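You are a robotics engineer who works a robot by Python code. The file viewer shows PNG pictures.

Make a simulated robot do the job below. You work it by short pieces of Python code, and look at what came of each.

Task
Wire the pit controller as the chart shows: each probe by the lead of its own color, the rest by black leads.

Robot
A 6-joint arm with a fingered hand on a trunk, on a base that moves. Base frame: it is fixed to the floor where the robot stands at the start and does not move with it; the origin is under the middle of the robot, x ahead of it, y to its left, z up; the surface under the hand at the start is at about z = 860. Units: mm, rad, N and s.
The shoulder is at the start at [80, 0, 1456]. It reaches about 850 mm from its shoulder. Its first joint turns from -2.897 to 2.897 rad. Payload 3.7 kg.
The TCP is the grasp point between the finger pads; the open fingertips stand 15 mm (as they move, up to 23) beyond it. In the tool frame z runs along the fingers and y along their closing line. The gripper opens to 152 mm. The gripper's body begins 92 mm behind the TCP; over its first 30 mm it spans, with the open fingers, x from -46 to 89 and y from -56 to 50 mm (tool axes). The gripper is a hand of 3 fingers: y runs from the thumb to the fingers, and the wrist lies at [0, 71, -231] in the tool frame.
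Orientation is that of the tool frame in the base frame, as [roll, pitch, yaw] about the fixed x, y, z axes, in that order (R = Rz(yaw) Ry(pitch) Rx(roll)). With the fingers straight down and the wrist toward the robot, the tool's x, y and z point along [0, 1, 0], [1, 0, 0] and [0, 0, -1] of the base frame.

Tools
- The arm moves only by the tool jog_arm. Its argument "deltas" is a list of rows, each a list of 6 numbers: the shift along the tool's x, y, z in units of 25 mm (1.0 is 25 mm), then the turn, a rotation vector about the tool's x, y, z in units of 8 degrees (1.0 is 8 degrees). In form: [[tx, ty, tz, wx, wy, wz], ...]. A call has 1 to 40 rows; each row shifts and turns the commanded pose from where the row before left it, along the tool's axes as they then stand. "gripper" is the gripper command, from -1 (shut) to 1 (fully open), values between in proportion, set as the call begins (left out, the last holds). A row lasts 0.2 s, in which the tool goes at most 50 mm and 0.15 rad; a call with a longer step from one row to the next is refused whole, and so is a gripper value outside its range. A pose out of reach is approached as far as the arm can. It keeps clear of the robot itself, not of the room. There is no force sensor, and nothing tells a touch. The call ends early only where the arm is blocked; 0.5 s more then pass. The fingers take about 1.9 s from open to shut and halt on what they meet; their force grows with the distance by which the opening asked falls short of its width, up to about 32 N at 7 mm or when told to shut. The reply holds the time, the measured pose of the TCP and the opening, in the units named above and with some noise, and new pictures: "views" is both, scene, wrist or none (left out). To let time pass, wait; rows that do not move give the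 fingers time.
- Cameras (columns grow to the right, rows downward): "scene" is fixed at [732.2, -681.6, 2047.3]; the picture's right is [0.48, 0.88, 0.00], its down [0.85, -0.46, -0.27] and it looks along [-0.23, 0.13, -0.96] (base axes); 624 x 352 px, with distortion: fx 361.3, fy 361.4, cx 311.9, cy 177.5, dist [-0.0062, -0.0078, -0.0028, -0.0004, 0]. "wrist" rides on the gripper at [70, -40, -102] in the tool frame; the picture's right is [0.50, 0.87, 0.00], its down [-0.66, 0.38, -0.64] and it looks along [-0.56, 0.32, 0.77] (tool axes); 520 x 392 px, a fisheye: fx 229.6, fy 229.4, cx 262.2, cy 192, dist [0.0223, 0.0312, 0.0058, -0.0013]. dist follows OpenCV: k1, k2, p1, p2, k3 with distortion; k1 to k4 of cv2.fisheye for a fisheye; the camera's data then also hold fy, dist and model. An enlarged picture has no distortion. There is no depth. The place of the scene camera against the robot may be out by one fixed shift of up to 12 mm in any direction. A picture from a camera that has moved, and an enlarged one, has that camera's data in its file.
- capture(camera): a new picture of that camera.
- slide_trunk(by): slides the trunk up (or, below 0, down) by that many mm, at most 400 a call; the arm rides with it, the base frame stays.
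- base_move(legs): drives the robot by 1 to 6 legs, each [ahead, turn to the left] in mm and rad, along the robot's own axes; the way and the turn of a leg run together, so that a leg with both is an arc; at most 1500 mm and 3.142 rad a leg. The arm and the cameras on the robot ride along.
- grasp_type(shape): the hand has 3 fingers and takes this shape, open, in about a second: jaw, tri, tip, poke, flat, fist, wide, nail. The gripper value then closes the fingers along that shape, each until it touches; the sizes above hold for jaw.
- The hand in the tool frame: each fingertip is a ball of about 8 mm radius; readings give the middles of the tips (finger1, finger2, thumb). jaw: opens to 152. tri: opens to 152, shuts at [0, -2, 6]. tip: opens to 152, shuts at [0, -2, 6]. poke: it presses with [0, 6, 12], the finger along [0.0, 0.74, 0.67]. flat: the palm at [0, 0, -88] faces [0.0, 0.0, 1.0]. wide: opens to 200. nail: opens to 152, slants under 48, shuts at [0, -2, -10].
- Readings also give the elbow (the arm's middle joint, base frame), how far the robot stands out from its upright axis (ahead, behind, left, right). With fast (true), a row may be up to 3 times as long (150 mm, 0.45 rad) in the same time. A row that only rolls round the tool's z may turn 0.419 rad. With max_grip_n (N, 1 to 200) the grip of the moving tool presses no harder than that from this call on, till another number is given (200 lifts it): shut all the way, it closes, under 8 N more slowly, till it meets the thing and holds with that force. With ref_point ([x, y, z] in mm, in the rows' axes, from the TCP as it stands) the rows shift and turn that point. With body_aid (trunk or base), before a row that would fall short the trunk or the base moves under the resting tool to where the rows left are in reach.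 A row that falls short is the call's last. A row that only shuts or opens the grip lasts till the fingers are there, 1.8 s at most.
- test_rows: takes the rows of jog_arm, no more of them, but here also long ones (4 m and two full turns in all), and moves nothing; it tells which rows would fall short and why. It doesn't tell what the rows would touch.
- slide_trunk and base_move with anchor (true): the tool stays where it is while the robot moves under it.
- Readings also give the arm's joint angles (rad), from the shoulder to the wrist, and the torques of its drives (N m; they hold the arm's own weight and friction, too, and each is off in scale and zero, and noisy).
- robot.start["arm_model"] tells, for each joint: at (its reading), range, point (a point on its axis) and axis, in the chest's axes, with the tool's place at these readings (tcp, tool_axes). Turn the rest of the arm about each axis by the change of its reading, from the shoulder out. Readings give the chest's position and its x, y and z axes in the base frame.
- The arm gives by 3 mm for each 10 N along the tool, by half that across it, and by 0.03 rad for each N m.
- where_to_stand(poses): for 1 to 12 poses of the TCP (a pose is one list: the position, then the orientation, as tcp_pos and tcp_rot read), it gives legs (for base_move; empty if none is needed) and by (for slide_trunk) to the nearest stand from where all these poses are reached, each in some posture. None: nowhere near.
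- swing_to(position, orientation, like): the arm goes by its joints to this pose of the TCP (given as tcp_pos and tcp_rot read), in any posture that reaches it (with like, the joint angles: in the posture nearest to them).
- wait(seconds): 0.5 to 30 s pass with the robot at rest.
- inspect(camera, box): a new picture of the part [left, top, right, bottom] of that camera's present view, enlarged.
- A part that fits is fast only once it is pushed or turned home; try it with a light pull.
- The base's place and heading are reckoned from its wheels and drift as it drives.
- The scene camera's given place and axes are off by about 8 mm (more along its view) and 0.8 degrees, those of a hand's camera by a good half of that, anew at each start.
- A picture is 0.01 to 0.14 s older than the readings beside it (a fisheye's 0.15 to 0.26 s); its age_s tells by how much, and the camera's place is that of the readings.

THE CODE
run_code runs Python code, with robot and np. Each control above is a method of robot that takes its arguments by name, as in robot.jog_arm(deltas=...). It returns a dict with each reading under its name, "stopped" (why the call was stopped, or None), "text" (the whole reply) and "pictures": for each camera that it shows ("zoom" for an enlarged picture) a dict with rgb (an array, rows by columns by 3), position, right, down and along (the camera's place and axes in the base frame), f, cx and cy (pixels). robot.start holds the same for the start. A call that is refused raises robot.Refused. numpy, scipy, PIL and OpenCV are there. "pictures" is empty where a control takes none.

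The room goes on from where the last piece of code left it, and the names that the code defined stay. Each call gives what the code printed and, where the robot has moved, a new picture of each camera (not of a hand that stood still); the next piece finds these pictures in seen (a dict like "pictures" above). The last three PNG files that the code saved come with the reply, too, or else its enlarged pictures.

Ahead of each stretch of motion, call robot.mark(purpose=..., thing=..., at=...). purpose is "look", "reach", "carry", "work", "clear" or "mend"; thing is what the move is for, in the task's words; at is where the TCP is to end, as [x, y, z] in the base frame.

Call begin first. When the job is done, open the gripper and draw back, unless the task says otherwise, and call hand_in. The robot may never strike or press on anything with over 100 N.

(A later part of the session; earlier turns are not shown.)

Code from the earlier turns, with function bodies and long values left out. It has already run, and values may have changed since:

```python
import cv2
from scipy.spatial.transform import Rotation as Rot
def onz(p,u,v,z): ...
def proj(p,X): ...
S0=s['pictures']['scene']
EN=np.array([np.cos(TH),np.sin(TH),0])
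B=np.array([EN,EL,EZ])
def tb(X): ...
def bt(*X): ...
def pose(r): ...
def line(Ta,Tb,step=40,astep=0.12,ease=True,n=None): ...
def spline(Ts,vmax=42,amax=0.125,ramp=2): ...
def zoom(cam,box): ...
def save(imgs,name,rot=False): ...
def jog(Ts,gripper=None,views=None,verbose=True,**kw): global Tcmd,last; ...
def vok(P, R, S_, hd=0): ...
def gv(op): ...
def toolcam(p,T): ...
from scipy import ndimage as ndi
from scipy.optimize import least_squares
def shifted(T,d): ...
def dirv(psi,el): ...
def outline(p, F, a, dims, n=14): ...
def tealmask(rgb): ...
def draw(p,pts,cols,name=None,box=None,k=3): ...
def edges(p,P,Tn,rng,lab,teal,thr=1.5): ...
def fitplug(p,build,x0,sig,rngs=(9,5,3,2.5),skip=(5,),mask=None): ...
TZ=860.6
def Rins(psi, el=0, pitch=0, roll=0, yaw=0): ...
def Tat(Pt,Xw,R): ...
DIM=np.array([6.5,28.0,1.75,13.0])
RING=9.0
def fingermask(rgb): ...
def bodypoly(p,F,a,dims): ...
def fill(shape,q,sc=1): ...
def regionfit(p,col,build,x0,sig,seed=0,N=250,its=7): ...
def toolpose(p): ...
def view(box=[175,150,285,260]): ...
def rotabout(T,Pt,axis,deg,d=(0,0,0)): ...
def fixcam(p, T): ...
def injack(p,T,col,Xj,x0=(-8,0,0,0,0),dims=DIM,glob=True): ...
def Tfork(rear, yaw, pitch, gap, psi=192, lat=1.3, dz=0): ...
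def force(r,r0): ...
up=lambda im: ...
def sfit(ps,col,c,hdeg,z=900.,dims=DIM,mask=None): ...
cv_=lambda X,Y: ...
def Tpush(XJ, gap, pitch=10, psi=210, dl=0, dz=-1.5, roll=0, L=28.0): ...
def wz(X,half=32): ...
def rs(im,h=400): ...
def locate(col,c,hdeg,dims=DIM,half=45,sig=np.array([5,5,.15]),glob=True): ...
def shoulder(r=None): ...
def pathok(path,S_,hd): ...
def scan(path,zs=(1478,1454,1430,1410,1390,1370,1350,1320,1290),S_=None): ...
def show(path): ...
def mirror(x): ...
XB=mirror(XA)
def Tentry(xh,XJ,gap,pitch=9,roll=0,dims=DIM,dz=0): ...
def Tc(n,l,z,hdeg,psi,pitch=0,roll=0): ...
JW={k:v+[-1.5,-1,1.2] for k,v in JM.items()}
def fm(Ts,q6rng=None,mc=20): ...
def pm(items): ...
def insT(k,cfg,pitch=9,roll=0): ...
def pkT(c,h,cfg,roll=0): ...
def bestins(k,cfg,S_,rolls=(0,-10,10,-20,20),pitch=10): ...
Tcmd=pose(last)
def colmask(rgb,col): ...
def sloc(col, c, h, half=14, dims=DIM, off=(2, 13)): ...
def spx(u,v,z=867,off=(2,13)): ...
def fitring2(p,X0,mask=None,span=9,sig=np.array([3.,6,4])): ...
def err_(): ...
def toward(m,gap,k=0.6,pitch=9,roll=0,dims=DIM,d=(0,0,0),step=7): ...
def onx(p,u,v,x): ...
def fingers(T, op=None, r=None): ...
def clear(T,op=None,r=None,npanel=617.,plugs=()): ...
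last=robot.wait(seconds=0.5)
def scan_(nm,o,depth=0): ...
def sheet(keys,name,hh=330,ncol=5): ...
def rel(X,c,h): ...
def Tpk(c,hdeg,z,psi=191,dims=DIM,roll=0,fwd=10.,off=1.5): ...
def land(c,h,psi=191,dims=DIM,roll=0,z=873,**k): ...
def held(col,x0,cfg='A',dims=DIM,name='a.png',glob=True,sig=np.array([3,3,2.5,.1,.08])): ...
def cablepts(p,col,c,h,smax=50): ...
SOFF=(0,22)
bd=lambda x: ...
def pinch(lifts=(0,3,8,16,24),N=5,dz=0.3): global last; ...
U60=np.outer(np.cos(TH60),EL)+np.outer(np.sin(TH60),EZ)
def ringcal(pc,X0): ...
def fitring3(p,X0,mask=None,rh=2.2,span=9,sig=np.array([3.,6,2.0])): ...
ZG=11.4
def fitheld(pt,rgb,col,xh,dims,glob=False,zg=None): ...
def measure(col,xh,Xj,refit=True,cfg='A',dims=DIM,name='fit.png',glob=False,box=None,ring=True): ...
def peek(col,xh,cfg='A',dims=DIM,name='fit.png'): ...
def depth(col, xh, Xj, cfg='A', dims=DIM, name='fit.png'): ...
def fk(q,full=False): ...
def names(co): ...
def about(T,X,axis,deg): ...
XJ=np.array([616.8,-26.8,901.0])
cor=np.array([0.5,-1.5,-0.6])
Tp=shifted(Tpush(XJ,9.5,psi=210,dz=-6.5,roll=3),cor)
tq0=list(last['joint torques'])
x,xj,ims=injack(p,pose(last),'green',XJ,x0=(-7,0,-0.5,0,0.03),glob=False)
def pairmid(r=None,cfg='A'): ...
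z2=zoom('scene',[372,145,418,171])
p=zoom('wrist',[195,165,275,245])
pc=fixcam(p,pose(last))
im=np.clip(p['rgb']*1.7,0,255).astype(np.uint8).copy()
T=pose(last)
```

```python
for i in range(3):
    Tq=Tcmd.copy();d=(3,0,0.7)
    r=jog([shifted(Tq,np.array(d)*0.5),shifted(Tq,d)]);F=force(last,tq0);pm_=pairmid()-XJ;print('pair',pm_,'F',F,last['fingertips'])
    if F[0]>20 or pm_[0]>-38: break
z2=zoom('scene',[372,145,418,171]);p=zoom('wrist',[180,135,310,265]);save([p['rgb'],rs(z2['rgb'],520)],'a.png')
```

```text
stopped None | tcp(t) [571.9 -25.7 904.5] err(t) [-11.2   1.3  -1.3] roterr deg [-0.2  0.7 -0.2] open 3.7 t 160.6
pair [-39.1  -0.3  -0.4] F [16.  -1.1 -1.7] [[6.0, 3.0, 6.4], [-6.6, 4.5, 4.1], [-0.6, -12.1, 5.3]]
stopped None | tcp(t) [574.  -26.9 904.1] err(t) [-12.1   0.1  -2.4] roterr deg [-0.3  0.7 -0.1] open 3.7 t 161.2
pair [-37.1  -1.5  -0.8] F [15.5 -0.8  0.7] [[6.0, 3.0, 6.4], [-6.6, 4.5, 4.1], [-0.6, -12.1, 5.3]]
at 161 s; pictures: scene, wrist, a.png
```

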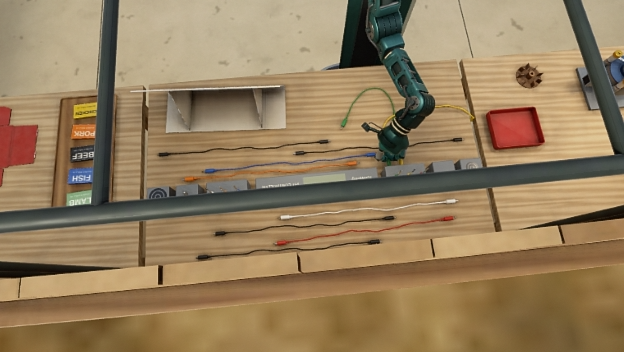

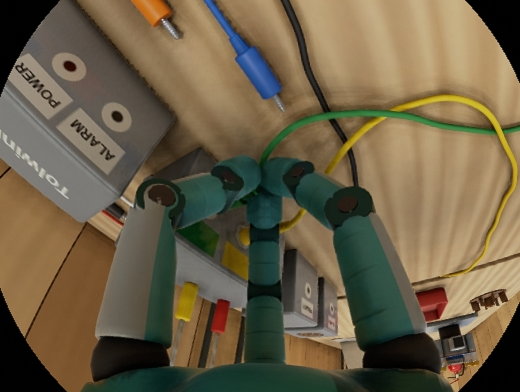

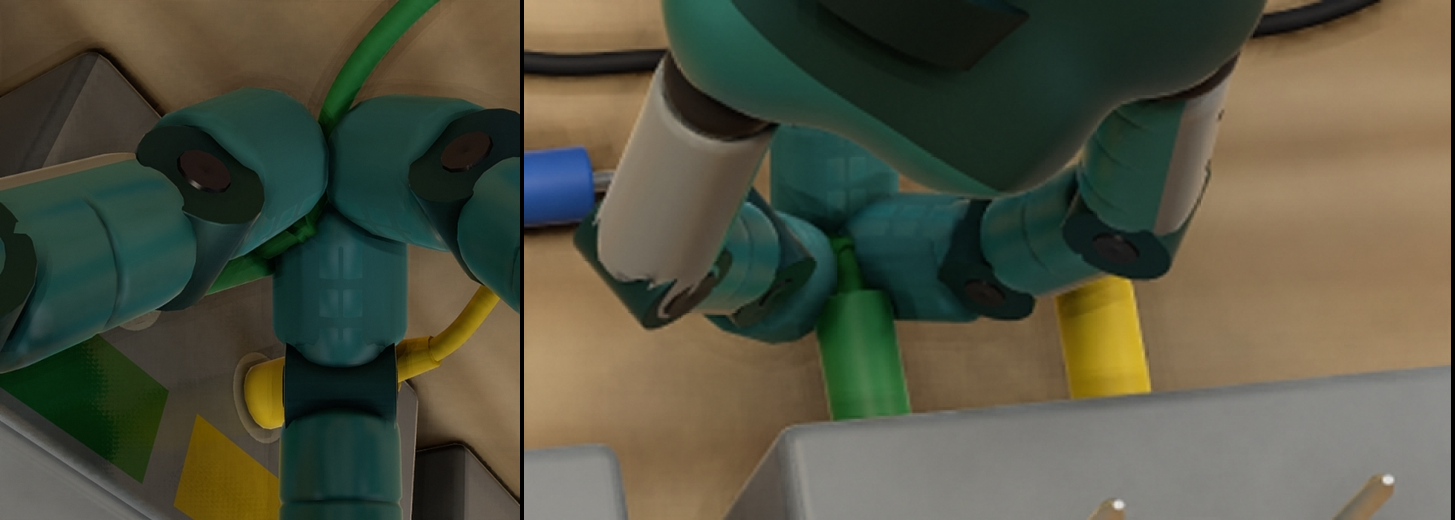

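```python
for i in range(3):
    Tq=Tcmd.copy();d=(2.5,0.3,0.6);p0=pairmid()-XJ
    r=jog([shifted(Tq,np.array(d)*0.5),shifted(Tq,d)]);F=force(last,tq0);pm_=pairmid()-XJ;print('pair',pm_,'F',F)
    if F[0]>19.5: break
z2=zoom('scene',[372,145,418,171]);p=zoom('wrist',[180,135,310,265]);save([p['rgb'],rs(z2['rgb'],520)],'a.png')
```

```text
stopped None | tcp(t) [575.6 -26.1 903.8] err(t) [-13.    0.6  -3.3] roterr deg [-0.3  0.9 -0.1] open 3.9 t 161.7
pair [-35.5  -0.7  -1.1] F [18.3 -0.5 -0.3]
stopped None | tcp(t) [575.1 -25.9 903.6] err(t) [-16.    0.5  -4.1] roterr deg [-0.4  1.  -0. ] open 3.9 t 162.2
pair [-36.   -0.4  -1.3] F [21.4 -0.9  0.3]
at 162 s; pictures: scene, wrist, a.png
```

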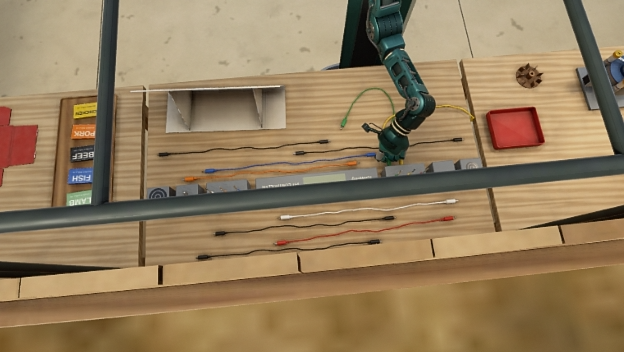

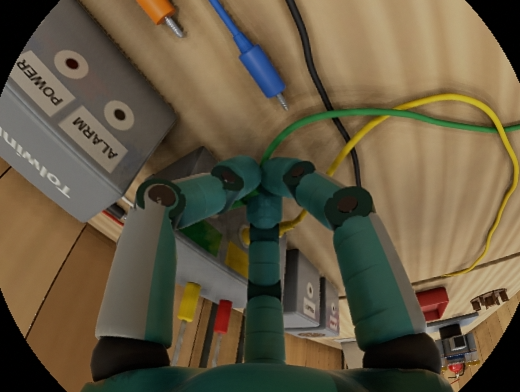

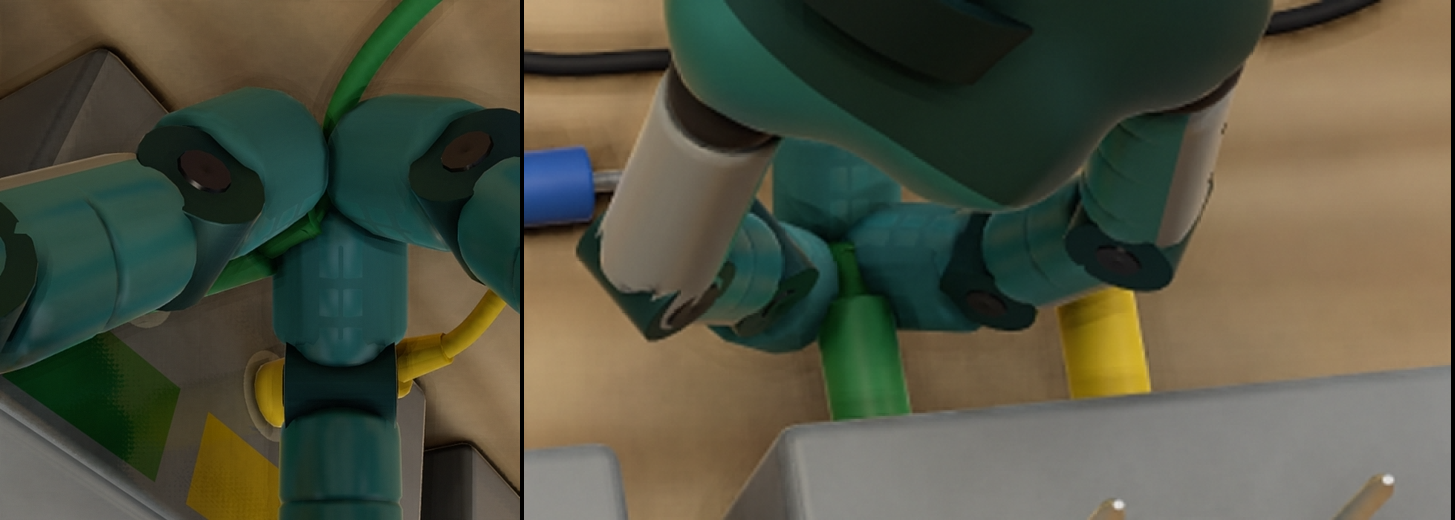

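```python
OFF=np.array([3.0,11.2,-0.4])
def letgo(col,XJ,cfg='A',op=30,dims=DIM,to=None):
    e=err_();Tq=shifted(Tcmd,[e[0]+1.5,0,e[2]*0.8])
    jog(line(Tcmd,Tq,n=2),verbose=False)
    sg=1 if cfg=='A' else -1
    Tb_=Tfork(XJ+[-dims[1],0,0],0,6,12,psi=195 if cfg=='A' else 105,lat=1.3*sg,dz=16) if to is None else to
    path=[Tcmd.copy()]+spline([Tcmd,shifted(Tcmd,(-3,0,5)),Tb_],vmax=14,ramp=1);assert show(path)
    robot.mark(purpose='clear',thing=col+' plug',at=[float(v) for v in Tb_[:3,3]])
    jog(path,gripper=gv(op))
    p=zoom('wrist',[170,140,300,270] if cfg=='A' else [226,140,356,270]);x,xj,ims=injack(p,pose(last),col,XJ,x0=(-0.5,0,0,0,0),dims=dims);save([p['rgb']]+ims,'a.png');return x,xj
x,xj=letgo('green',XJ)
```

```text
rows 5 margin 0.39 at 4 chart 275 probes 52 wall 296 jump 0.11 q end [-0.89, 0.37, 0.0, 1.33, -0.73, -1.62, -1.56]
stopped None | tcp(t) [567.4 -23.9 921.6] err(t) [-0.4  1.6  1.3] roterr deg [ 0.  -0.2  0.2] open 30.0 t 165.2
jack [612.1 -28.9 906.1] (13, 0.15) front-jack [ 6.   2.8 -5. ] tip-jack [19.   3.2 -4.3] yaw 1.5 pitch 2.8 (23, 0.03)
at 165 s; pictures: scene, wrist, a.png
```

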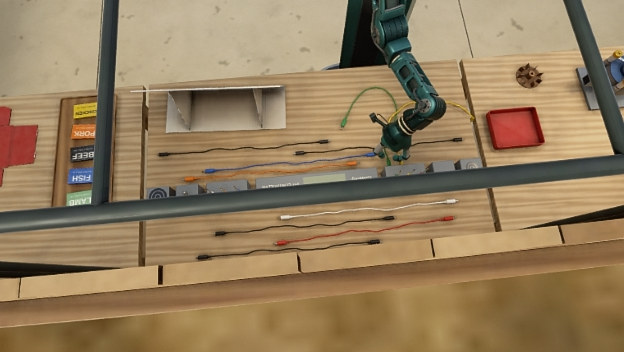

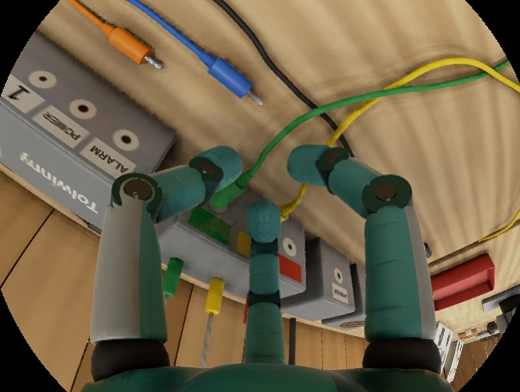

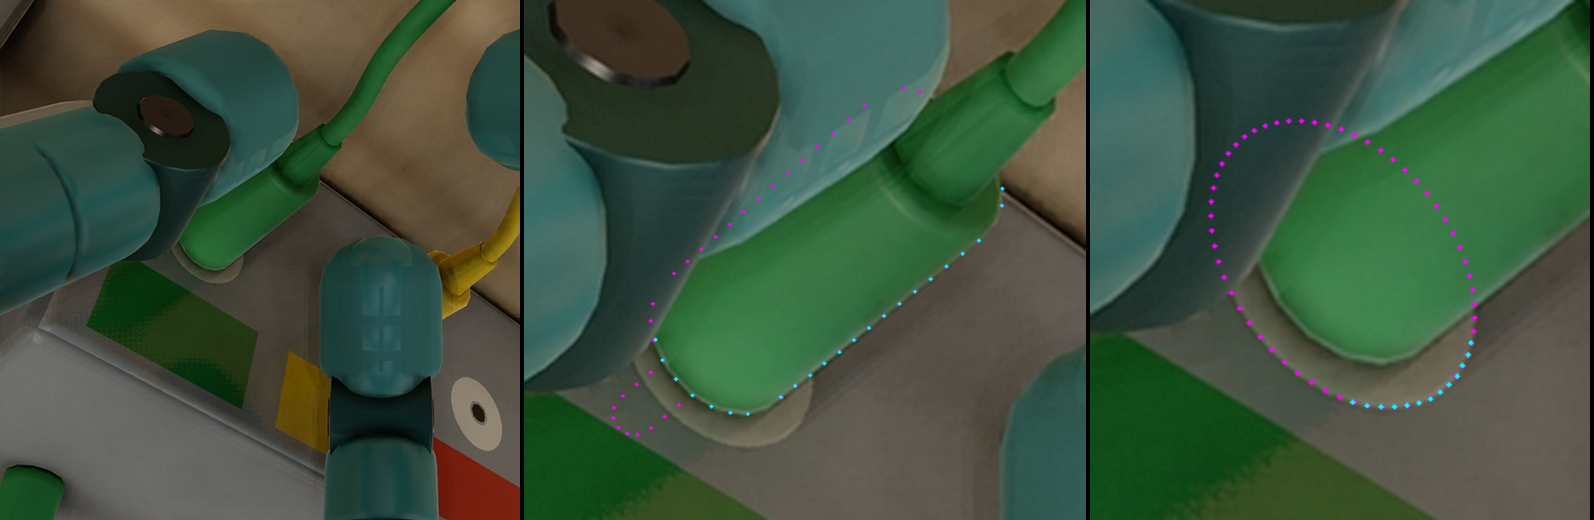

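```python
def seat(col,XJ,cfg='A',dims=DIM,p=None,name='a.png'):
    T=pose(last);p=wz(XJ+[-12,0,0],40) if p is None else p;pc=fixcam(p,T);fm=ndi.binary_dilation(fingermask(p['rgb'])&~colmask(p['rgb'],col),iterations=3)
    bd=lambda x:(bt(x[:3]),bt(dirv(x[3],x[4])),dims);x0=np.r_[XJ,0,0];sig=np.array([3,2,2,.04,.04])
    x1=regionfit(pc,col,bd,x0,sig);x,im,st=fitplug(pc,bd,x1,sig,rngs=(5,3.5,2.5,2.5),mask=fm,skip=(1,4))
    b,rl,pn=bodypoly(pc,*bd(x));bad=ndi.binary_dilation(fill(fm.shape,b)>0,iterations=3)|fm
    Lm=ndi.gaussian_filter(cv2.cvtColor(p['rgb'],cv2.COLOR_RGB2LAB)[...,0].astype(float),1.);a=dirv(*x[3:5]);out=[]
    def samp(uv):
        u=np.clip(np.round(uv[:,0]).astype(int),0,519);v=np.clip(np.round(uv[:,1]).astype(int),0,519);return Lm[v,u],~bad[v,u]
    gs=np.arange(-3,10,0.2)
    for g in gs:
        Cn=bt(x[:3]+a*g);i_,oi=samp(proj(pc,Cn+(RING-0.5)*U60));o_,oo=samp(proj(pc,Cn+(RING+0.5)*U60));out.append(np.clip(i_-o_,-15,15)[oi&oo].sum())
    g=gs[np.argmax(ndi.gaussian_filter1d(np.array(out),1.5))];print(col,'seat gap %.1f'%g,'front',x[:3],st)
    im=draw(pc,[proj(pc,outline(pc,*bd(x))[0]),proj(pc,bt(x[:3]+a*g)+RING*U60)],[(255,0,255),(0,255,255)])
    if name: save([p['rgb'],rs(im,520)],name)
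    return g,x
g_,x=seat('green',XJ)
BD=[6.5,28,2.75,10]
def spx(u,v,z=867): return tb(onz(S0,u,v,z))[:2]+SOFF
_sloc=sloc
def sloc(col,c,h,half=14,dims=DIM): return _sloc(col,c,h,half,dims,off=np.array(SOFF,float))
gR=sloc('green',spx(345,124),-60);b1=sloc('black',spx(324,142),90,dims=BD);b2r=sloc('black',spx(299,153),-90,dims=BD);b2=sloc('black',spx(456,139),90,dims=BD)
save([gR[2],b1[2],b2r[2],b2[2]],'b.png')
S_,hd=shoulder()
for k in('Pbox','j2','j1'):
  X=JW[k]+OFF
  for roll in(-15,-8,0):
    Ts=[Tentry(XB,X,12,11,roll),Tentry(XB,X,-6,11,roll),Tpush(X,9,psi=90),Tpush(X,0,psi=90)]
    print(k,roll,[(z,round(float(pathok(Ts,[S_[0],S_[1],z],hd)[0].min()),2)) for z in(1478,1466,1454,1440,1425,1410,1390)])
```

```text
green seat gap -0.6 front [617.9 -26.2 901.2] (22, 0.02)
green scene centre [ 427.8 -156.1] heading -28.0 (40, 0.2) (region [ 426.2 -155.6] -28.6 )
black scene centre [ 491.8 -232.4] heading 89.9 (40, 0.26) (region [ 490.9 -233.3] 91.1 )
black scene centre [ 526.5 -320.6] heading -90.1 (40, 0.22) (region [ 525.3 -320. ] -93.6 )
black scene centre [527.2 233. ] heading 89.9 (36, 0.36) (region [526.1 232.1] 91.5 )
Pbox -15 [(1478, -9.0), (1466, -9.0), (1454, -9.0), (1440, -9.0), (1425, -9.0), (1410, -9.0), (1390, -9.0)]
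Pbox -8 [(1478, -9.0), (1466, -9.0), (1454, -9.0), (1440, -9.0), (1425, -9.0), (1410, -9.0), (1390, -9.0)]
Pbox 0 [(1478, -9.0), (1466, -9.0), (1454, -9.0), (1440, -9.0), (1425, -0.04), (1410, -0.04), (1390, -0.13)]
j2 -15 [(1478, 0.1), (1466, 0.1), (1454, 0.03), (1440, -0.03), (1425, -0.1), (1410, -0.16), (1390, -0.23)]
j2 -8 [(1478, 0.1), (1466, 0.1), (1454, 0.03), (1440, -0.03), (1425, -0.1), (1410, -0.16), (1390, -0.23)]
j2 0 [(1478, 0.1), (1466, 0.1), (1454, 0.03), (1440, -0.03), (1425, -0.1), (1410, -0.16), (1390, -0.23)]
j1 -15 [(1478, 0.11), (1466, 0.04), (1454, -0.02), (1440, -0.08), (1425, -0.14), (1410, -0.2), (1390, -0.27)]
j1 -8 [(1478, 0.11), (1466, 0.04), (1454, -0.02), (1440, -0.08), (1425, -0.14), (1410, -0.2), (1390, -0.27)]
j1 0 [(1478, 0.11), (1466, 0.04), (1454, -0.02), (1440, -0.08), (1425, -0.14), (1410, -0.2), (1390, -0.27)]
at 165 s; pictures: a.png, b.png
```

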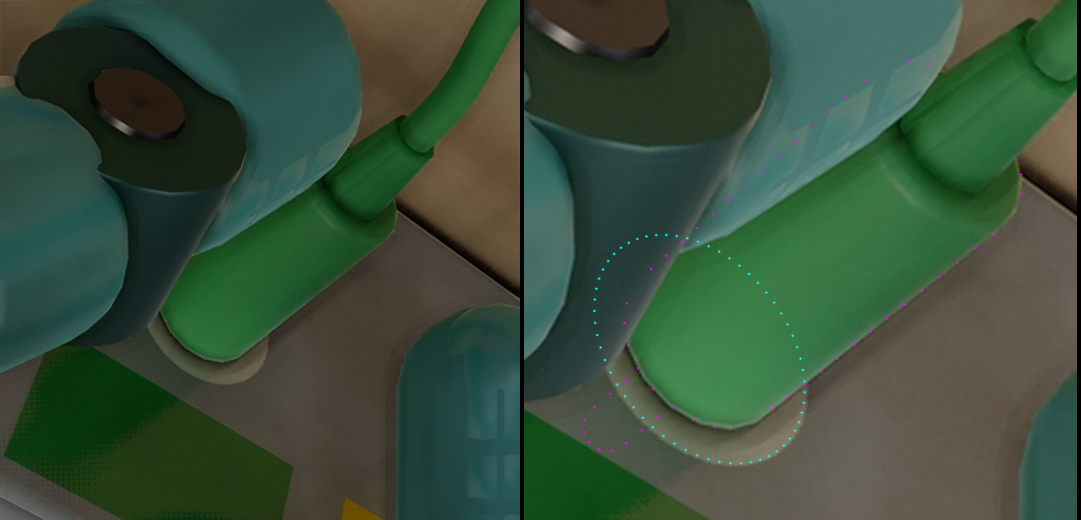

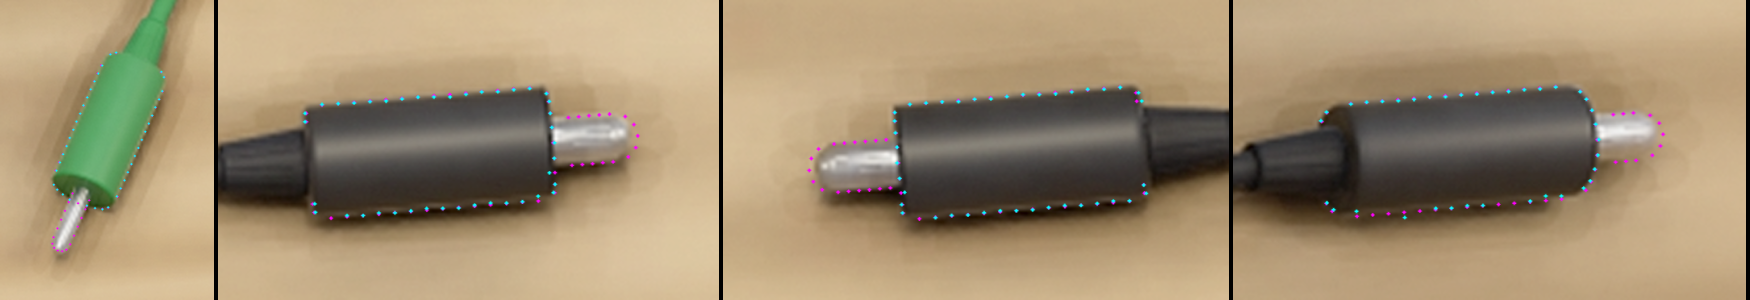

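```python
BD=[6.5,28,2.75,9.5]
XA=np.array([-25.8,-8.1,11.3,np.radians(188.5),0]);XB=mirror(XA)
def Tentry(xh,XJ,gap,pitch=11,roll=0,dims=DIM,dz=0,yaw=0):
    R=Rins(np.degrees(xh[3]),np.degrees(xh[4]),pitch,roll,yaw);a=dirv(*xh[3:5]);tip=xh[:3]+a*dims[3]
    return Tat(tip,np.array(XJ)-gap*np.array([1.,0,0])+[0,0,dz],R)
def lc(T,r=(11.3,12.9,14.7),npanel=617.7,plugs=()): 
    o=clear(T,r=list(r),npanel=npanel,plugs=plugs);o[0]-=3.2;return o
X=np.array([617.7,0,900.8])
for dims in(DIM,BD):
  for pitch,yaw,roll in((9,0,15),(11,4,0),(11,4,10),(12,6,0),(12,6,10),(12,6,18),(14,6,10),(10,8,10)):
    print(dims[3],pitch,yaw,roll,'depth 5.5:',lc(Tentry(XA,X,-5.5,pitch,roll,dims,yaw=yaw),plugs=[37,-37]))
def need(k,cfg,dims,pitch=12,yaw=5,roll=6,p2=12):
    X=JW[k]+OFF;sg=1 if cfg=='A' else -1;xh=XA if cfg=='A' else XB;ps=210 if cfg=='A' else 90
    return [shifted(Tentry(xh,X,20,pitch,roll*sg,dims,yaw=yaw*sg),(0,0,12)),Tentry(xh,X,-8,pitch,roll*sg,dims,yaw=yaw*sg),Tpush(X,9,psi=ps,pitch=p2),Tpush(X,-16,psi=ps,pitch=p2,dz=2)]
def pk(c,h,cfg): return [Tpk(c,h,z,191 if cfg=='A' else 109) for z in(893,874)]
def marg(Ts,S_,hd=-30,zs=np.arange(1478,1300,-6.)):
    SS=np.c_[np.full(len(zs),S_[0]),np.full(len(zs),S_[1]),zs];mm=np.full(len(zs),9.)
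    for T in Ts:
        m,cc,cp,cw,q=vok(tb(T[:3,3]),B@T[:3,:3],SS,hd);mm=np.minimum(mm,np.where((cc>15)&(cp>0)&(cw>5),m,-1))
    return mm.max(),zs[mm.argmax()]
jobs={'b1L':pk(b1[0],90,'B'),'PboxB':need('Pbox','B',BD,p2=18),'b2L':pk(b2[0],90,'A'),'Abox':need('Abox','A',BD),'blueL':pk((555,-75),90,'B'),'j2B':need('j2','B',DIM,p2=18),'j6B':need('j6','B',DIM,p2=18)}
for S_ in((126,-84),(139,-30),(129,0),(168,-112),(200,-133),(180,-60),(210,-50),(230,-100)):
    print(S_,' '.join('%s %.2f@%d'%(k,*marg(v,S_)) for k,v in jobs.items()))
```

```text
13.0 9 0 15 depth 5.5: [ 0.3 29.3 11.6  0.8]
13.0 11 4 0 depth 5.5: [ 0.7 28.2 10.4  5.1]
13.0 11 4 10 depth 5.5: [ 2.1 28.4 12.5  0. ]
13.0 12 6 0 depth 5.5: [ 2.1 27.3 11.2  3.6]
13.0 12 6 10 depth 5.5: [ 3.4 27.6 13.3 -1.5]
13.0 12 6 18 depth 5.5: [ 4.1 25.7 14.2 -5.3]
13.0 14 6 10 depth 5.5: [ 4.4 26.2 13.  -2.3]
13.0 10 8 10 depth 5.5: [ 3.1 28.6 14.7 -1.7]
9.5 9 0 15 depth 5.5: [-2.8 29.8 11.8  0.3]
9.5 11 4 0 depth 5.5: [-2.1 28.9 10.5  5.2]
9.5 11 4 10 depth 5.5: [-0.8 29.1 12.6 -0. ]
9.5 12 6 0 depth 5.5: [-0.8 28.1 11.2  4. ]
9.5 12 6 10 depth 5.5: [ 0.5 28.3 13.2 -1.4]
9.5 12 6 18 depth 5.5: [ 1.1 26.5 14.1 -5.5]
9.5 14 6 10 depth 5.5: [ 1.4 27.1 12.9 -2.3]
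9.5 10 8 10 depth 5.5: [ 0.2 29.3 14.4 -1.3]
(126, -84) b1L 0.77@1478 PboxB -0.17@1394 b2L 0.55@1466 Abox 0.19@1388 blueL 0.59@1478 j2B 0.08@1478 j6B 0.10@1406
(139, -30) b1L 0.80@1478 PboxB -0.04@1460 b2L 0.43@1478 Abox 0.32@1454 blueL 0.65@1478 j2B 0.13@1478 j6B 0.07@1364
(129, 0) b1L 0.76@1478 PboxB -0.05@1460 b2L 0.34@1478 Abox 0.37@1466 blueL 0.71@1478 j2B 0.15@1466 j6B -9.00@1478
(168, -112) b1L 0.71@1478 PboxB -0.10@1436 b2L 0.65@1466 Abox 0.17@1412 blueL 0.48@1478 j2B -0.04@1478 j6B 0.20@1478
(200, -133) b1L 0.67@1478 PboxB -0.05@1454 b2L 0.72@1454 Abox 0.15@1418 blueL 0.41@1478 j2B -0.11@1478 j6B 0.11@1478
(180, -60) b1L 0.80@1478 PboxB -0.05@1478 b2L 0.57@1478 Abox 0.29@1472 blueL 0.55@1478 j2B 0.01@1478 j6B 0.21@1454
(210, -50) b1L 0.73@1478 PboxB -0.14@1478 b2L 0.59@1478 Abox 0.23@1478 blueL 0.54@1478 j2B -0.01@1478 j6B 0.27@1478
(230, -100) b1L 0.76@1478 PboxB -0.10@1478 b2L 0.74@1478 Abox 0.23@1478 blueL 0.43@1478 j2B -0.09@1478 j6B 0.13@1478
at 165 s; pictures: none, as the robot has not moved
```

```python
for S_ in((126,-84),(139,-30),(180,-60)):
    Ts=need('Pbox','B',BD);print(S_,['%.2f@%d'%marg([T],S_) for T in Ts],'st1 %.2f@%d'%marg(Ts[:2],S_),[('p',p,'%.2f@%d'%marg(need('Pbox','B',BD,p2=p)[2:],S_)) for p in(5,20,30)])
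NS=np.arange(20,351,30.);LS=np.arange(60,-500,-40.)
def jobmap(Ts,zs=np.arange(1478,1280,-12.)):
    g=np.array([(n,l,z) for n in NS for l in LS for z in zs]);mm=np.full(len(g),9.)
    for T in Ts:
        m,cc,cp,cw,q=vok(tb(T[:3,3]),B@T[:3,:3],g,-40);mm=np.minimum(mm,np.where((cc>18)&(cp>0)&(cw>5),m,-1))
    return mm.reshape(len(NS),len(LS),-1).max(2)
def showmaps(jobs):
    ks=list(jobs);Ms=[jobmap(jobs[k]) for k in ks]
    print('     '+' '.join(k.ljust(len(LS)) for k in ks),' l from 60 by -40')
    for i,n in enumerate(NS): print('%4d '%n+' '.join(''.join('.' if v<0.02 else str(min(9,int(v*20))) for v in M[i]) for M in Ms))
showmaps({'b1L A':pk(b1[0],90,'A'),'Pbox A':need('Pbox','A',BD),'b2L A':pk(b2[0],90,'A'),'Abox A':need('Abox','A',BD),'blueL A':pk((555,-75),90,'A'),'j2 A':need('j2','A',DIM),'j2 B':need('j2','B',DIM)})
showmaps({'orL A':pk((552,-100),90,'A'),'j6 A':need('j6','A',DIM),'j6 B':need('j6','B',DIM),'j5 A':need('j5','A',DIM),'gR A':pk(gR[0],gR[1],'A'),'j1 A':need('j1','A',DIM),'b2R A':pk((527,-320),-90,'A')})
```

```text
(126, -84) ['0.09@1442', '0.05@1388', '0.19@1454', '0.14@1418'] st1 -0.17@1394 [('p', 5, '-0.14@1370'), ('p', 20, '0.23@1466'), ('p', 30, '0.35@1478')]
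(139, -30) ['0.05@1478', '0.11@1448', '0.14@1478', '0.20@1472'] st1 -0.04@1460 [('p', 5, '-0.04@1436'), ('p', 20, '0.16@1478'), ('p', 30, '0.26@1478')]
(180, -60) ['-0.05@1478', '0.14@1478', '0.06@1478', '0.12@1478'] st1 -0.05@1478 [('p', 5, '0.06@1478'), ('p', 20, '0.11@1478'), ('p', 30, '0.23@1478')]
     b1L A          Pbox A         b2L A          Abox A         blueL A        j2 A           j2 B            l from 60 by -40
  20 999999742...25 98653......... 135677........ 653........... 987530..13456. 99999999998653 ..............
  50 999999741..035 997653........ 1467887....... 7642.......... 99752...245676 99999999998764 ..............
  80 999999741..136 9987542....... 24789994...... 86531......... 99742...246788 99999999999865 ..............
 110 999999741..146 99976531...... 25799999...... 97642......... 99742...257899 99999999999976 ......00......
 140 999999851..257 98776532...... 358999996..... 776531........ 99742..0358999 99999999998776 .0110.........
 170 999999851..368 876665420..... 468999999..... 666531........ 99741..1468999 99999999987666 2210..........
 200 999999951.1479 765545420..... 5799999994.... 5545420....... 99851..2579999 89999999976554 31............
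 230 999999961.2699 754433421..... 6899999998.... 4333421....... 99851..3689999 69999999875443 20............
 260 999999971.489. 653322231..... 7999999999.... 3222321....... 99961.04799999 5799999986433. 1.............
 290 999999991069.. 542211121..... 99999999993... 2111131....... 99962.258999.. 359999997542.. 0.............
 320 99999999129... 53100.011..... 99999999996... 10..011....... 99972.37999... 13799999753... 0.............
 350 78899998179... 420.....1..... 99999999997... 0....01....... 99992.5999.... .149998964.... ..............
     orL A          j6 A           j6 B           j5 A           gR A           j1 A           b2R A           l from 60 by -40
  20 998642...24564 ...79999...... .............. ..69999999993. 997654333210.. 9999999998653. ..............
  50 999641..035677 .18999997..... .............. .899999999995. 987543211121.. 99999999987643 ..............
  80 998631..036788 .6899999...... .............. 689999999999.. 98653210...1.. 99999999998754 ..............
 110 998631..136899 46799999...... ..........0... 67999999999... 9764310.....1. 99999999999764 ..............
 140 999630..146999 357999995..... ....0111...... 57999999999... 976421.......0 99999999987765 ...00.1.......
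 170 999630..257999 246899999..... ...1221....... 46899999999... 986420........ 99999999876665 00012.........
 200 999740.0368999 124699999..... .11331........ 24689999999... 986420........ 99999999765545 1122..........
 230 999740.1479999 013579999..... 01331......... 12479999999... 99742......... 99999998754433 2320..........
 260 99984..2589999 .01358999..... 23420......... 0135899999.... 99852......... 7999999865332. 341...........
 290 99995..37999.. ..0136999..... 34310......... .013699999.... 99962......... 58999997542... 431...........
 320 99995.05999... ...014899..... 4531.......... ..01479999.... 99973......... 36999997531... 531...........
 350 99997.2899.... 0...02599..... 5421.......... ...0159998.... 99983......... 1489989642.... 431...........
at 165 s; pictures: none, as the robot has not moved
```

```python
def need(k,cfg,dims,pitch=12,yaw=5,roll=6,p2=12,r2=0):
    X=JW[k]+OFF;sg=1 if cfg=='A' else -1;xh=XA if cfg=='A' else XB;ps=210 if cfg=='A' else 90
    return [shifted(Tentry(xh,X,20,pitch,roll*sg,dims,yaw=yaw*sg),(0,0,12)),Tentry(xh,X,-8,pitch,roll*sg,dims,yaw=yaw*sg),Tpush(X,9,psi=ps,pitch=p2,roll=r2*sg),Tpush(X,-16,psi=ps,pitch=p2,dz=2,roll=r2*sg)]
S_,hd=shoulder()
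for roll in(10,15,20): print(roll,pathok(need('Abox','A',BD,roll=roll,r2=8),S_,hd)[0].round(2))
c,h=b2[0],b2[1]
path=spline([Tcmd,shifted(Tcmd,(-18,10,22)),Tc(530,130,940,55,191),Tpk(c,h,915,dims=BD),Tpk(c,h,893,dims=BD)]);print(show(path),min(clear(T,36)[0] for T in path))
way=[Tpk(c,h,897),Tc(480,262,935,95,191),Tc(345,335,940,102,191),Tc(215,390,940,105,191)];print(show(spline(way)))
```

```text
10 [ 0.4 -9.   0.3 -0.1]
15 [ 0.5  0.2  0.3 -0.1]
20 [ 0.5  0.3  0.3 -0.1]
rows 16 margin 0.29 at 1 chart 282 probes 62 wall 301 jump 0.10 q end [-1.31, 0.44, 0.0, 1.12, -0.41, -0.98, -2.48]
True 23.4
rows 11 margin 0.48 at 1 chart 368 probes 127 wall 307 jump 0.09 q end [-2.1, 0.45, 0.0, 1.29, -0.61, -1.38, -2.08]
True
at 165 s; pictures: none, as the robot has not moved
```

```python
print(pathok(need('Abox','A',BD,roll=18,r2=15,p2=14),S_,hd)[0].round(2))
robot.mark(purpose='reach',thing='black ALARM lead, left plug',at=[float(v) for v in Tpk(c,h,875,dims=BD)[:3,3]])
r=jog(path,gripper=gv(36),max_grip_n=5)
def hoverlook(col,c,h,dims=DIM,psi=191,**k):
    c,h,im=locate(col,c,h,dims=dims,half=50);z=zoom('wrist',[170,70,390,290] if psi>150 else [136,70,356,290])
    pts=cablepts(fixcam(z,pose(last)),col,c,h,36);P_,R_=fingers(Tpk(c,h,875,psi,dims=dims,**k),36)
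    print('cable',[(int(a),b) for a,b in pts],'tips',[rel(P_[i],c,h).tolist() for i in(0,24,48)]);save([im,rs(z['rgb'])],'a.png');return c,h
c,h=hoverlook('black',c,h,BD,fwd=10,off=1)
```

```text
[0.5 0.3 0.5 0.4]
stopped None | tcp(t) [521.8 222.8 894.6] err(t) [-1.   2.   1.6] roterr deg [-0.2  0.1 -0.1] open 35.8 t 168.9
black centre [519.5 234.3] heading 96.1 (27, 0.53) (region [518.7 233.7] 93.9 )
cable [(-12, 2.6), (-18, 2.9), (-24, 3.9), (-30, 4.3), (-36, 4.7)] tips [[-23.3, 12.5], [21.8, 21.3], [6.8, -22.2]]
at 169 s; pictures: scene, wrist, a.png
```

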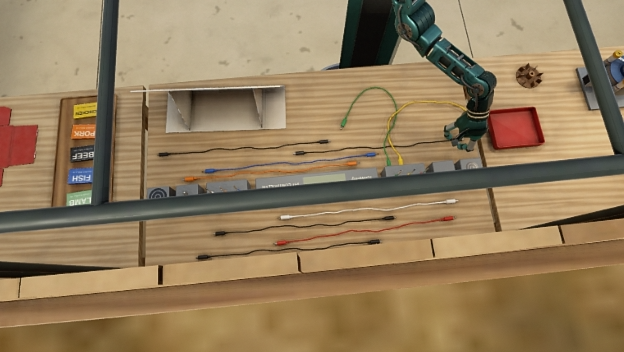

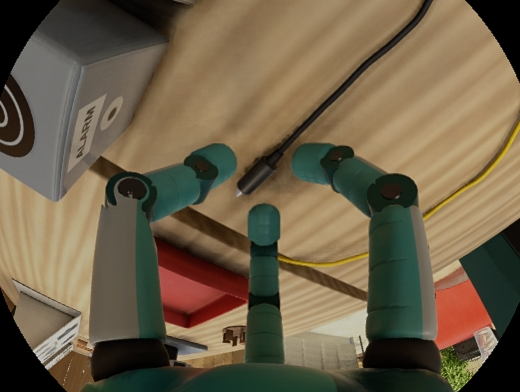

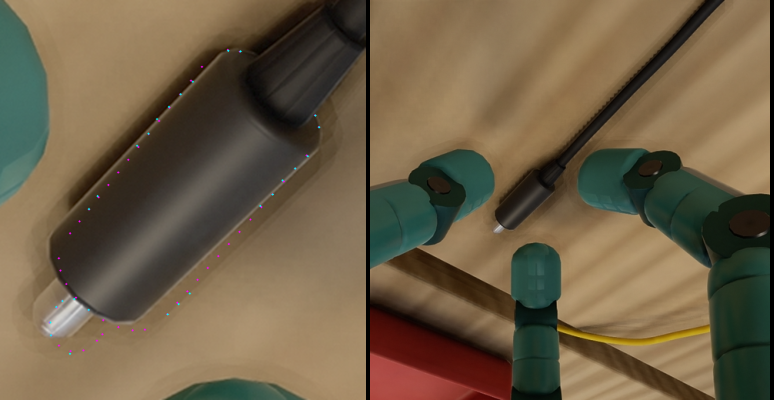

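```python
_colmask1=colmask
def colmask(rgb,col):
    if col=='black':
        f=cv2.GaussianBlur(rgb,(0,0),0.8).astype(float);R_,G_,B_=f[...,0],f[...,1],f[...,2];V_=f.max(2)
        return ndi.binary_opening((V_<125)&(R_-B_<0.30*V_+2)&(G_<R_*1.12+2),iterations=1)
    return _colmask1(rgb,col)
def fitplug(p,build,x0,sig,rngs=(9,5,3,2.5),skip=(5,),mask=None,w=(0.7,1,1),log=False):
    lab=cv2.cvtColor(p['rgb'],cv2.COLOR_RGB2LAB).astype(float)*np.array(w);lab=ndi.gaussian_filter(lab,(0.9,0.9,0))
    teal=ndi.binary_dilation(ndi.binary_opening(tealmask(p['rgb']),iterations=2),iterations=4)
    if mask is not None: teal|=mask
    x=np.array(x0,float);x0=x.copy()
    for rng in rngs:
        P,Tn,tag=outline(p,*build(x));E,nr,g=edges(p,P,Tn,rng,lab,teal);g&=~np.isin(tag,skip)
        F0,a0,d0=build(x);N=len(P)
        def f(y):
            Q=outline(p,*build(y))[0]
            if len(Q)!=N:
                F,a,_=build(y);Rr=Rot.align_vectors([a],[a0])[0];Q=F+Rr.apply(P-F0)
            return np.r_[(((proj(p,Q)-E)*nr).sum(1))[g],(y-x0)/sig*0.6]
        so=least_squares(f,x,loss='cauchy',f_scale=0.25*rng,x_scale=sig);x=so.x
    P,Tn,tag=outline(p,*build(x));res=so.fun[:g.sum()]
    return x,draw(p,[proj(p,P),E[g]],[(255,0,255),(0,255,255)]),(int(g.sum()),round(float(np.median(np.abs(res))),2) if len(res) else 0)
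c,h=hoverlook('black',c+[1,0],91,BD,fwd=10,off=1)
p=wz([c[0],c[1],867],26);pc=fixcam(p,pose(last))
bd=lambda x:(bt(x[0],x[1],867.1)+bt(dirv(x[2],0))*14,bt(dirv(x[2],0)),[6.5,28,x[3],x[4]])
x,im,st=fitplug(pc,bd,[c[0],c[1],np.radians(h),2.75,9.5],np.array([3,3,.1,1,3]),rngs=(7,5,3),skip=());print(x,st)
save([p['rgb'],np.repeat((colmask(p['rgb'],'black')*255)[...,None],3,2),rs(im,520)],'b.png')
```

```text
black centre [519.5 234.3] heading 96.1 (26, 0.71) (region [518.7 234. ] 93.8 )
cable [(-12, 2.3), (-18, 2.9), (-24, 3.5), (-30, 4.1), (-36, 4.6)] tips [[-23.3, 12.5], [21.8, 21.3], [6.8, -22.2]]
[519.8 234.2   1.6   2.8   9.5] (30, 1.17)
at 169 s; pictures: a.png, b.png
```

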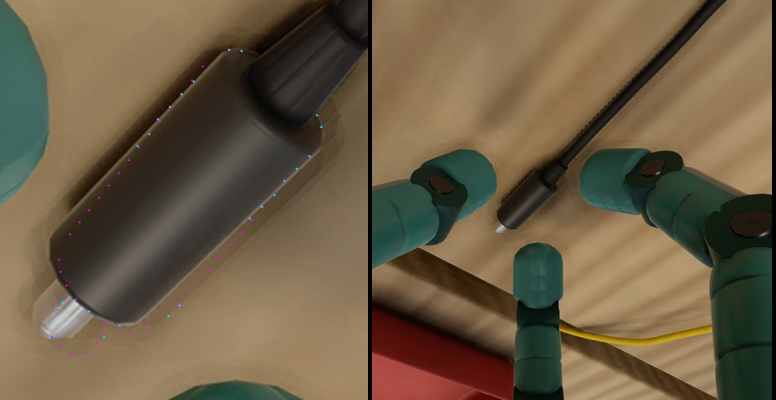

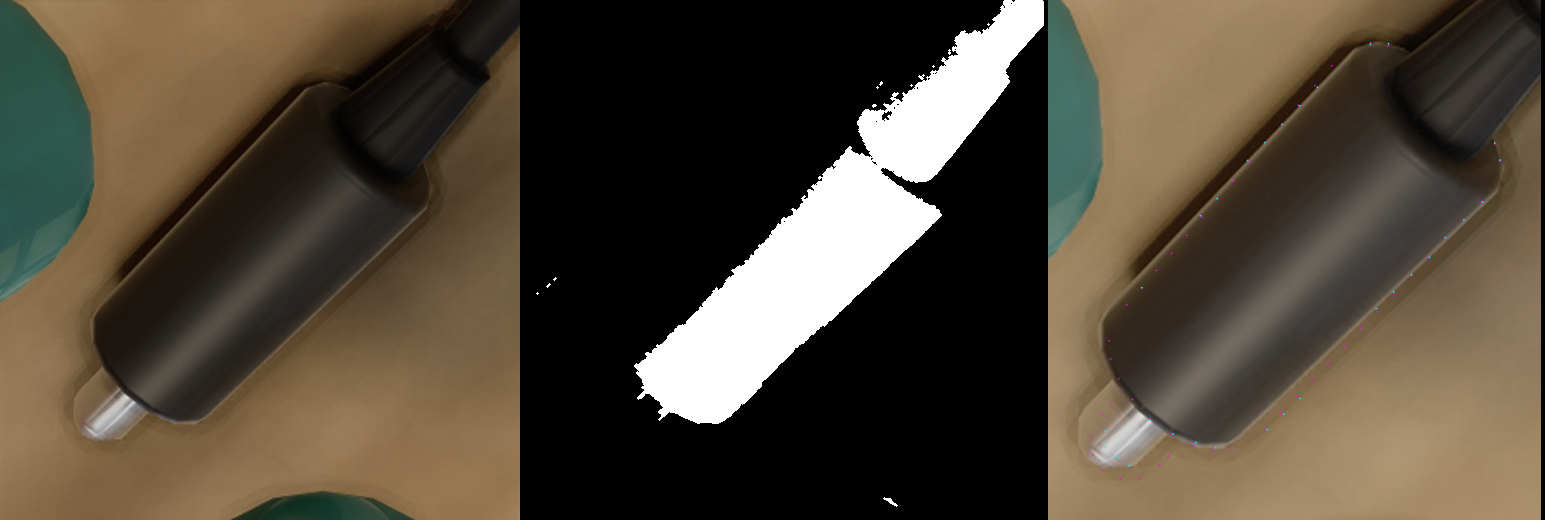

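```python
def colmask(rgb,col):
    if col=='black':
        f=cv2.GaussianBlur(rgb,(0,0),0.9).astype(float);R_,G_,B_=f[...,0],f[...,1],f[...,2];V_=f.max(2)
        return ndi.binary_opening((((V_<135)&(R_-B_<0.30*V_+2))|((V_<85)&(R_-B_<0.45*V_+1)))&(G_<R_*1.12+2),iterations=1)
    return _colmask1(rgb,col)
def edgefit(p,build,x0,sig,mask=None,N=160,its=7,seed=0,skip=(5,),pw=1.0):
    # global search for the outline with the most edge across it
    f=p['rgb'].astype(float);lg=np.log(f+12);ch=np.stack([lg.mean(2)*1.0,(lg[...,0]-lg[...,2])*1.5,(lg[...,1]-lg[...,2])*1.5],-1)
    gx=ndi.gaussian_filter(ch,(0.9,0.9,0),order=(0,1,0));gy=ndi.gaussian_filter(ch,(0.9,0.9,0),order=(1,0,0))
    J=np.stack([(gx*gx).sum(2),(gx*gy).sum(2),(gy*gy).sum(2)],-1);J=J/np.maximum(1,(J[...,0]+J[...,2])/0.06**2)[...,None]/0.06**2
    if mask is not None: J[mask]=[0.08,0,0.08]
    rg=np.random.default_rng(seed);x0=np.array(x0,float);mu=x0.copy();Cv=np.diag(np.array(sig)**2)
    for it in range(its):
        sm=max(1.0,4.0*0.7**it);Js=ndi.gaussian_filter(J,(sm,sm,0))*sm
        def score(x):
            P,Tn,tag=outline(p,*build(x));k=~np.isin(tag,skip);uv=proj(p,P[k]);t=proj(p,P[k]+Tn[k]*.3)-uv;t/=np.linalg.norm(t,axis=1,keepdims=True)
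            u=np.clip(np.round(uv[:,0]).astype(int),0,J.shape[1]-1);v=np.clip(np.round(uv[:,1]).astype(int),0,J.shape[0]-1);j=Js[v,u]
            e=j[:,0]*t[:,1]**2-2*j[:,1]*t[:,0]*t[:,1]+j[:,2]*t[:,0]**2
            return np.sqrt(np.maximum(e,0)).sum()-pw*0.5*(((x-x0)/sig)**2).sum()
        X=rg.multivariate_normal(mu,Cv,N);sc_=np.array([score(x) for x in X]);E=X[np.argsort(-sc_)[:N//8]];mu=E.mean(0);Cv=np.cov(E.T)*1.4+np.diag((np.array(sig)*0.01)**2)
    return mu
def locate(col,c,hdeg,dims=DIM,half=45,sig=np.array([5,5,.15]),glob=True):
    p=wz([c[0],c[1],TZ+6.5],half);pc=fixcam(p,pose(last));z=TZ+dims[0]
    bd=lambda x:(bt(x[0],x[1],z)+bt(dirv(x[2],0))*dims[1]/2,bt(dirv(x[2],0)),dims);fm=ndi.binary_dilation(fingermask(p['rgb'])&~colmask(p['rgb'],col),iterations=3)
    x0=[c[0],c[1],np.radians(hdeg)]
    x1=regionfit(pc,col,bd,x0,sig,N=200,its=7) if glob else x0
    x2=edgefit(pc,bd,x1,np.array([1.2,1.2,.05]),fm)
    x,im,st=fitplug(pc,bd,x2,sig,rngs=(3,2.5),skip=(),mask=fm)
    print(col,'centre',x[:2],'heading %.1f'%np.degrees(x[2]),st,'(region',np.array(x1[:2]),round(np.degrees(x1[2]),1),')')
    return x[:2],np.degrees(x[2]),rs(im)
c,h=hoverlook('black',c+[1,0],91,BD,fwd=10,off=1)
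x,im,st=fitplug(pc,bd,[c[0],c[1],np.radians(h),2.75,9.5],np.array([3,3,.1,1,3]),rngs=(7,5,3),skip=());print(x,st)
save([np.repeat((colmask(p['rgb'],'black')*255)[...,None],3,2),rs(im,520)],'b.png')
```

```text
black centre [520.2 234. ] heading 91.2 (47, 0.5) (region [519.3 233.8] 93.0 )
cable [(-12, 0.9), (-18, 1.0), (-24, 1.1), (-30, 0.9), (-36, 1.3)] tips [[-23.3, 12.5], [21.8, 21.3], [6.8, -22.2]]
[520.1 234.1   1.6   2.7   9.4] (48, 0.33)
at 169 s; pictures: a.png, b.png
```

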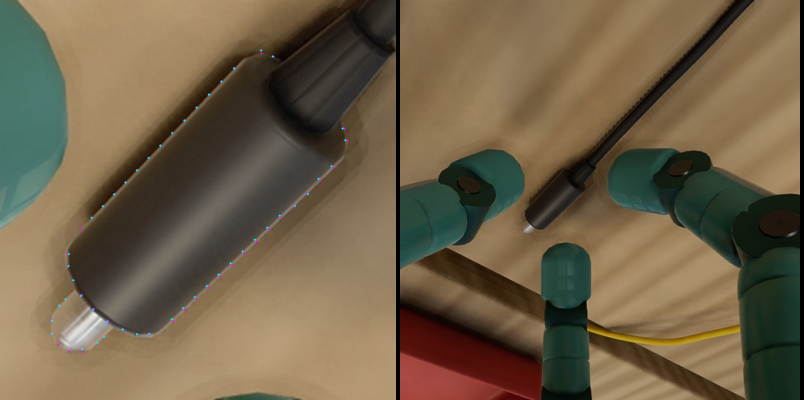

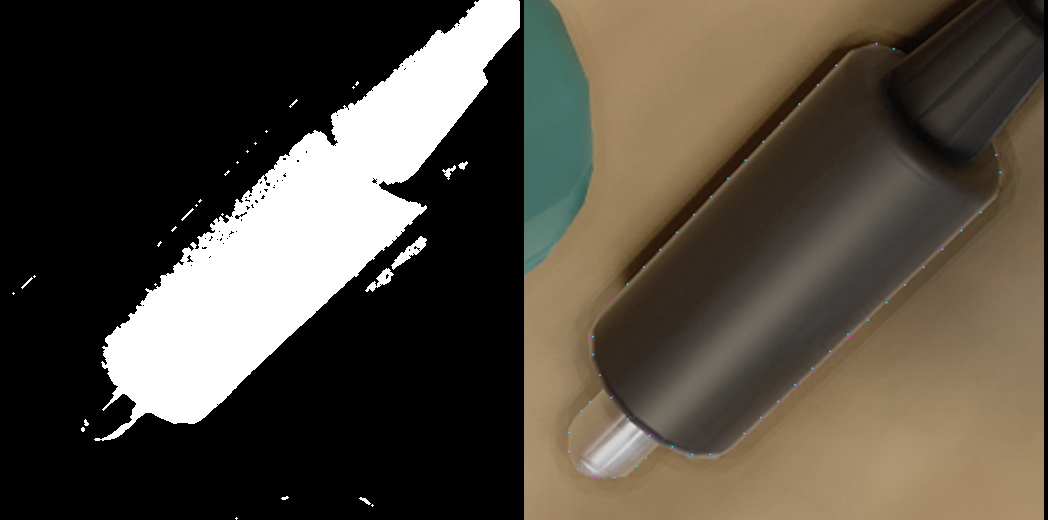

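```python
def ringat(k,X=None,half=22,span=9):
    X=JW[k]+OFF if X is None else X;p=wz(X,half);pc=fixcam(p,pose(last))
    xj,im,st=fitring3(pc,X,rh=3.2 if k in('A','P','D','F') or 'box' in k else 2.2,span=span,sig=np.array([6,8,1.2]));print(k,xj,st,'vs',xj-X);return xj,rs(im)
xj,imj=ringat('Abox',half=26,span=12);save([imj],'b.png')
def land(c,h,psi=191,dims=DIM,roll=0,z=875,fwd=10.5,off=1.):
    err=err_();err[2]=0
    Tl=shifted(Tpk(c,h,z,psi,dims=dims,roll=roll,fwd=fwd,off=off),-0.5*err)
    path=line(Tcmd,shifted(Tl,(0,0,10)),astep=0.12)+[shifted(Tl,(0,0,d)) for d in (3,0)];assert show(path)
    return jog(path)
def pinch(lifts=(2,7,15,24),N=5):
    global last
    e=err_()[2];Tq=shifted(Tcmd,(0,0,e-1.0 if e>2.2 else 0))
    jog([Tq,Tq.copy(),Tq.copy()],gripper=-1,max_grip_n=N,verbose=False);o=last['opening'];print('after rows',o,last['tcp_pos'][2])
    for i in range(3):
        if o<14.2: break
        last=robot.wait(seconds=0.5);print('shut',last['opening'],last['fingertips'],'z',last['tcp_pos'][2])
        if abs(last['opening']-o)<0.8: break
        o=last['opening']
    if lifts: return jog([shifted(Tq,(0,0,d)) for d in lifts])
def fitheld(pt,rgb,col,xh,dims,glob=False,zg=None):
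    zg=ZG if zg is None else zg
    fm=ndi.binary_dilation(fingermask(rgb)&~colmask(rgb,col),iterations=3)
    tox=lambda y:np.array([y[0],y[1],y[2]+(dims[1]-8)*np.sin(y[4]),y[3],y[4]])
    bd=lambda y:(tox(y)[:3],dirv(y[3],y[4]),dims);y0=np.array([xh[0],xh[1],zg,xh[3],np.clip(xh[4],-.05,.05)])
    if glob: y0=regionfit(pt,col,bd,y0,np.array([2.5,2.5,0.05,.08,.03]))
    y0=edgefit(pt,bd,y0,np.array([1.0,1.0,0.05,.04,.015]),fm,N=120,its=6,skip=())
    y,im,st=fitplug(pt,bd,y0,np.array([3,3,0.15,.08,.025]),rngs=(3,2.5),mask=fm,skip=())
    return tox(y),im,st,fm
def held(col,x0,cfg='A',dims=DIM,name='a.png',glob=True):
    p=zoom('wrist',[195,135,305,245] if cfg=='A' else [221,135,331,245]);T=pose(last);pt=toolcam(fixcam(p,T),T)
    x,im,st,fm=fitheld(pt,p['rgb'],col,x0,dims,glob)
    print('front',x[:3],'psi %.1f el %.1f'%tuple(np.degrees(x[3:5])),'tip',x[:3]+dirv(*x[3:5])*dims[3],st,last['fingertips'])
    save([p['rgb'],rs(im,520)],name);return x
r=land(c,h,dims=BD)
if last['tcp_pos'][2]<877.8:
    r=pinch();xg=held('black',XA,dims=BD)
```

```text
Abox [619.2 248.1 879.6] (17, 8, 0.45) vs [  3.5  18.6 -21.2]
rows 3 margin 0.51 at 0 chart 365 probes 121 wall 306 jump 0.03 q end [-1.32, 0.43, 0.0, 1.07, -0.41, -0.91, -2.47]
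stopped None | tcp(t) [515.5 223.  877. ] err(t) [-1.6  1.8  2. ] roterr deg [-0.1  0.  -0.1] open 35.8 t 169.7
after rows 11.8 877.3
stopped None | tcp(t) [515.9 221.7 899.5] err(t) [-1.2  0.5  0.5] roterr deg [-0.  -0.1 -0.3] open 11.2 t 172.8
front [-24.8 -11.4  11.4] psi 191.6 el -0.1 tip [-34.1 -13.3  11.4] (14, 0.52) [[5.7, 3.4, 5.5], [-9.7, 3.9, 3.6], [0.2, -15.8, 5.2]]
at 173 s; pictures: scene, wrist, b.png, a.png
```

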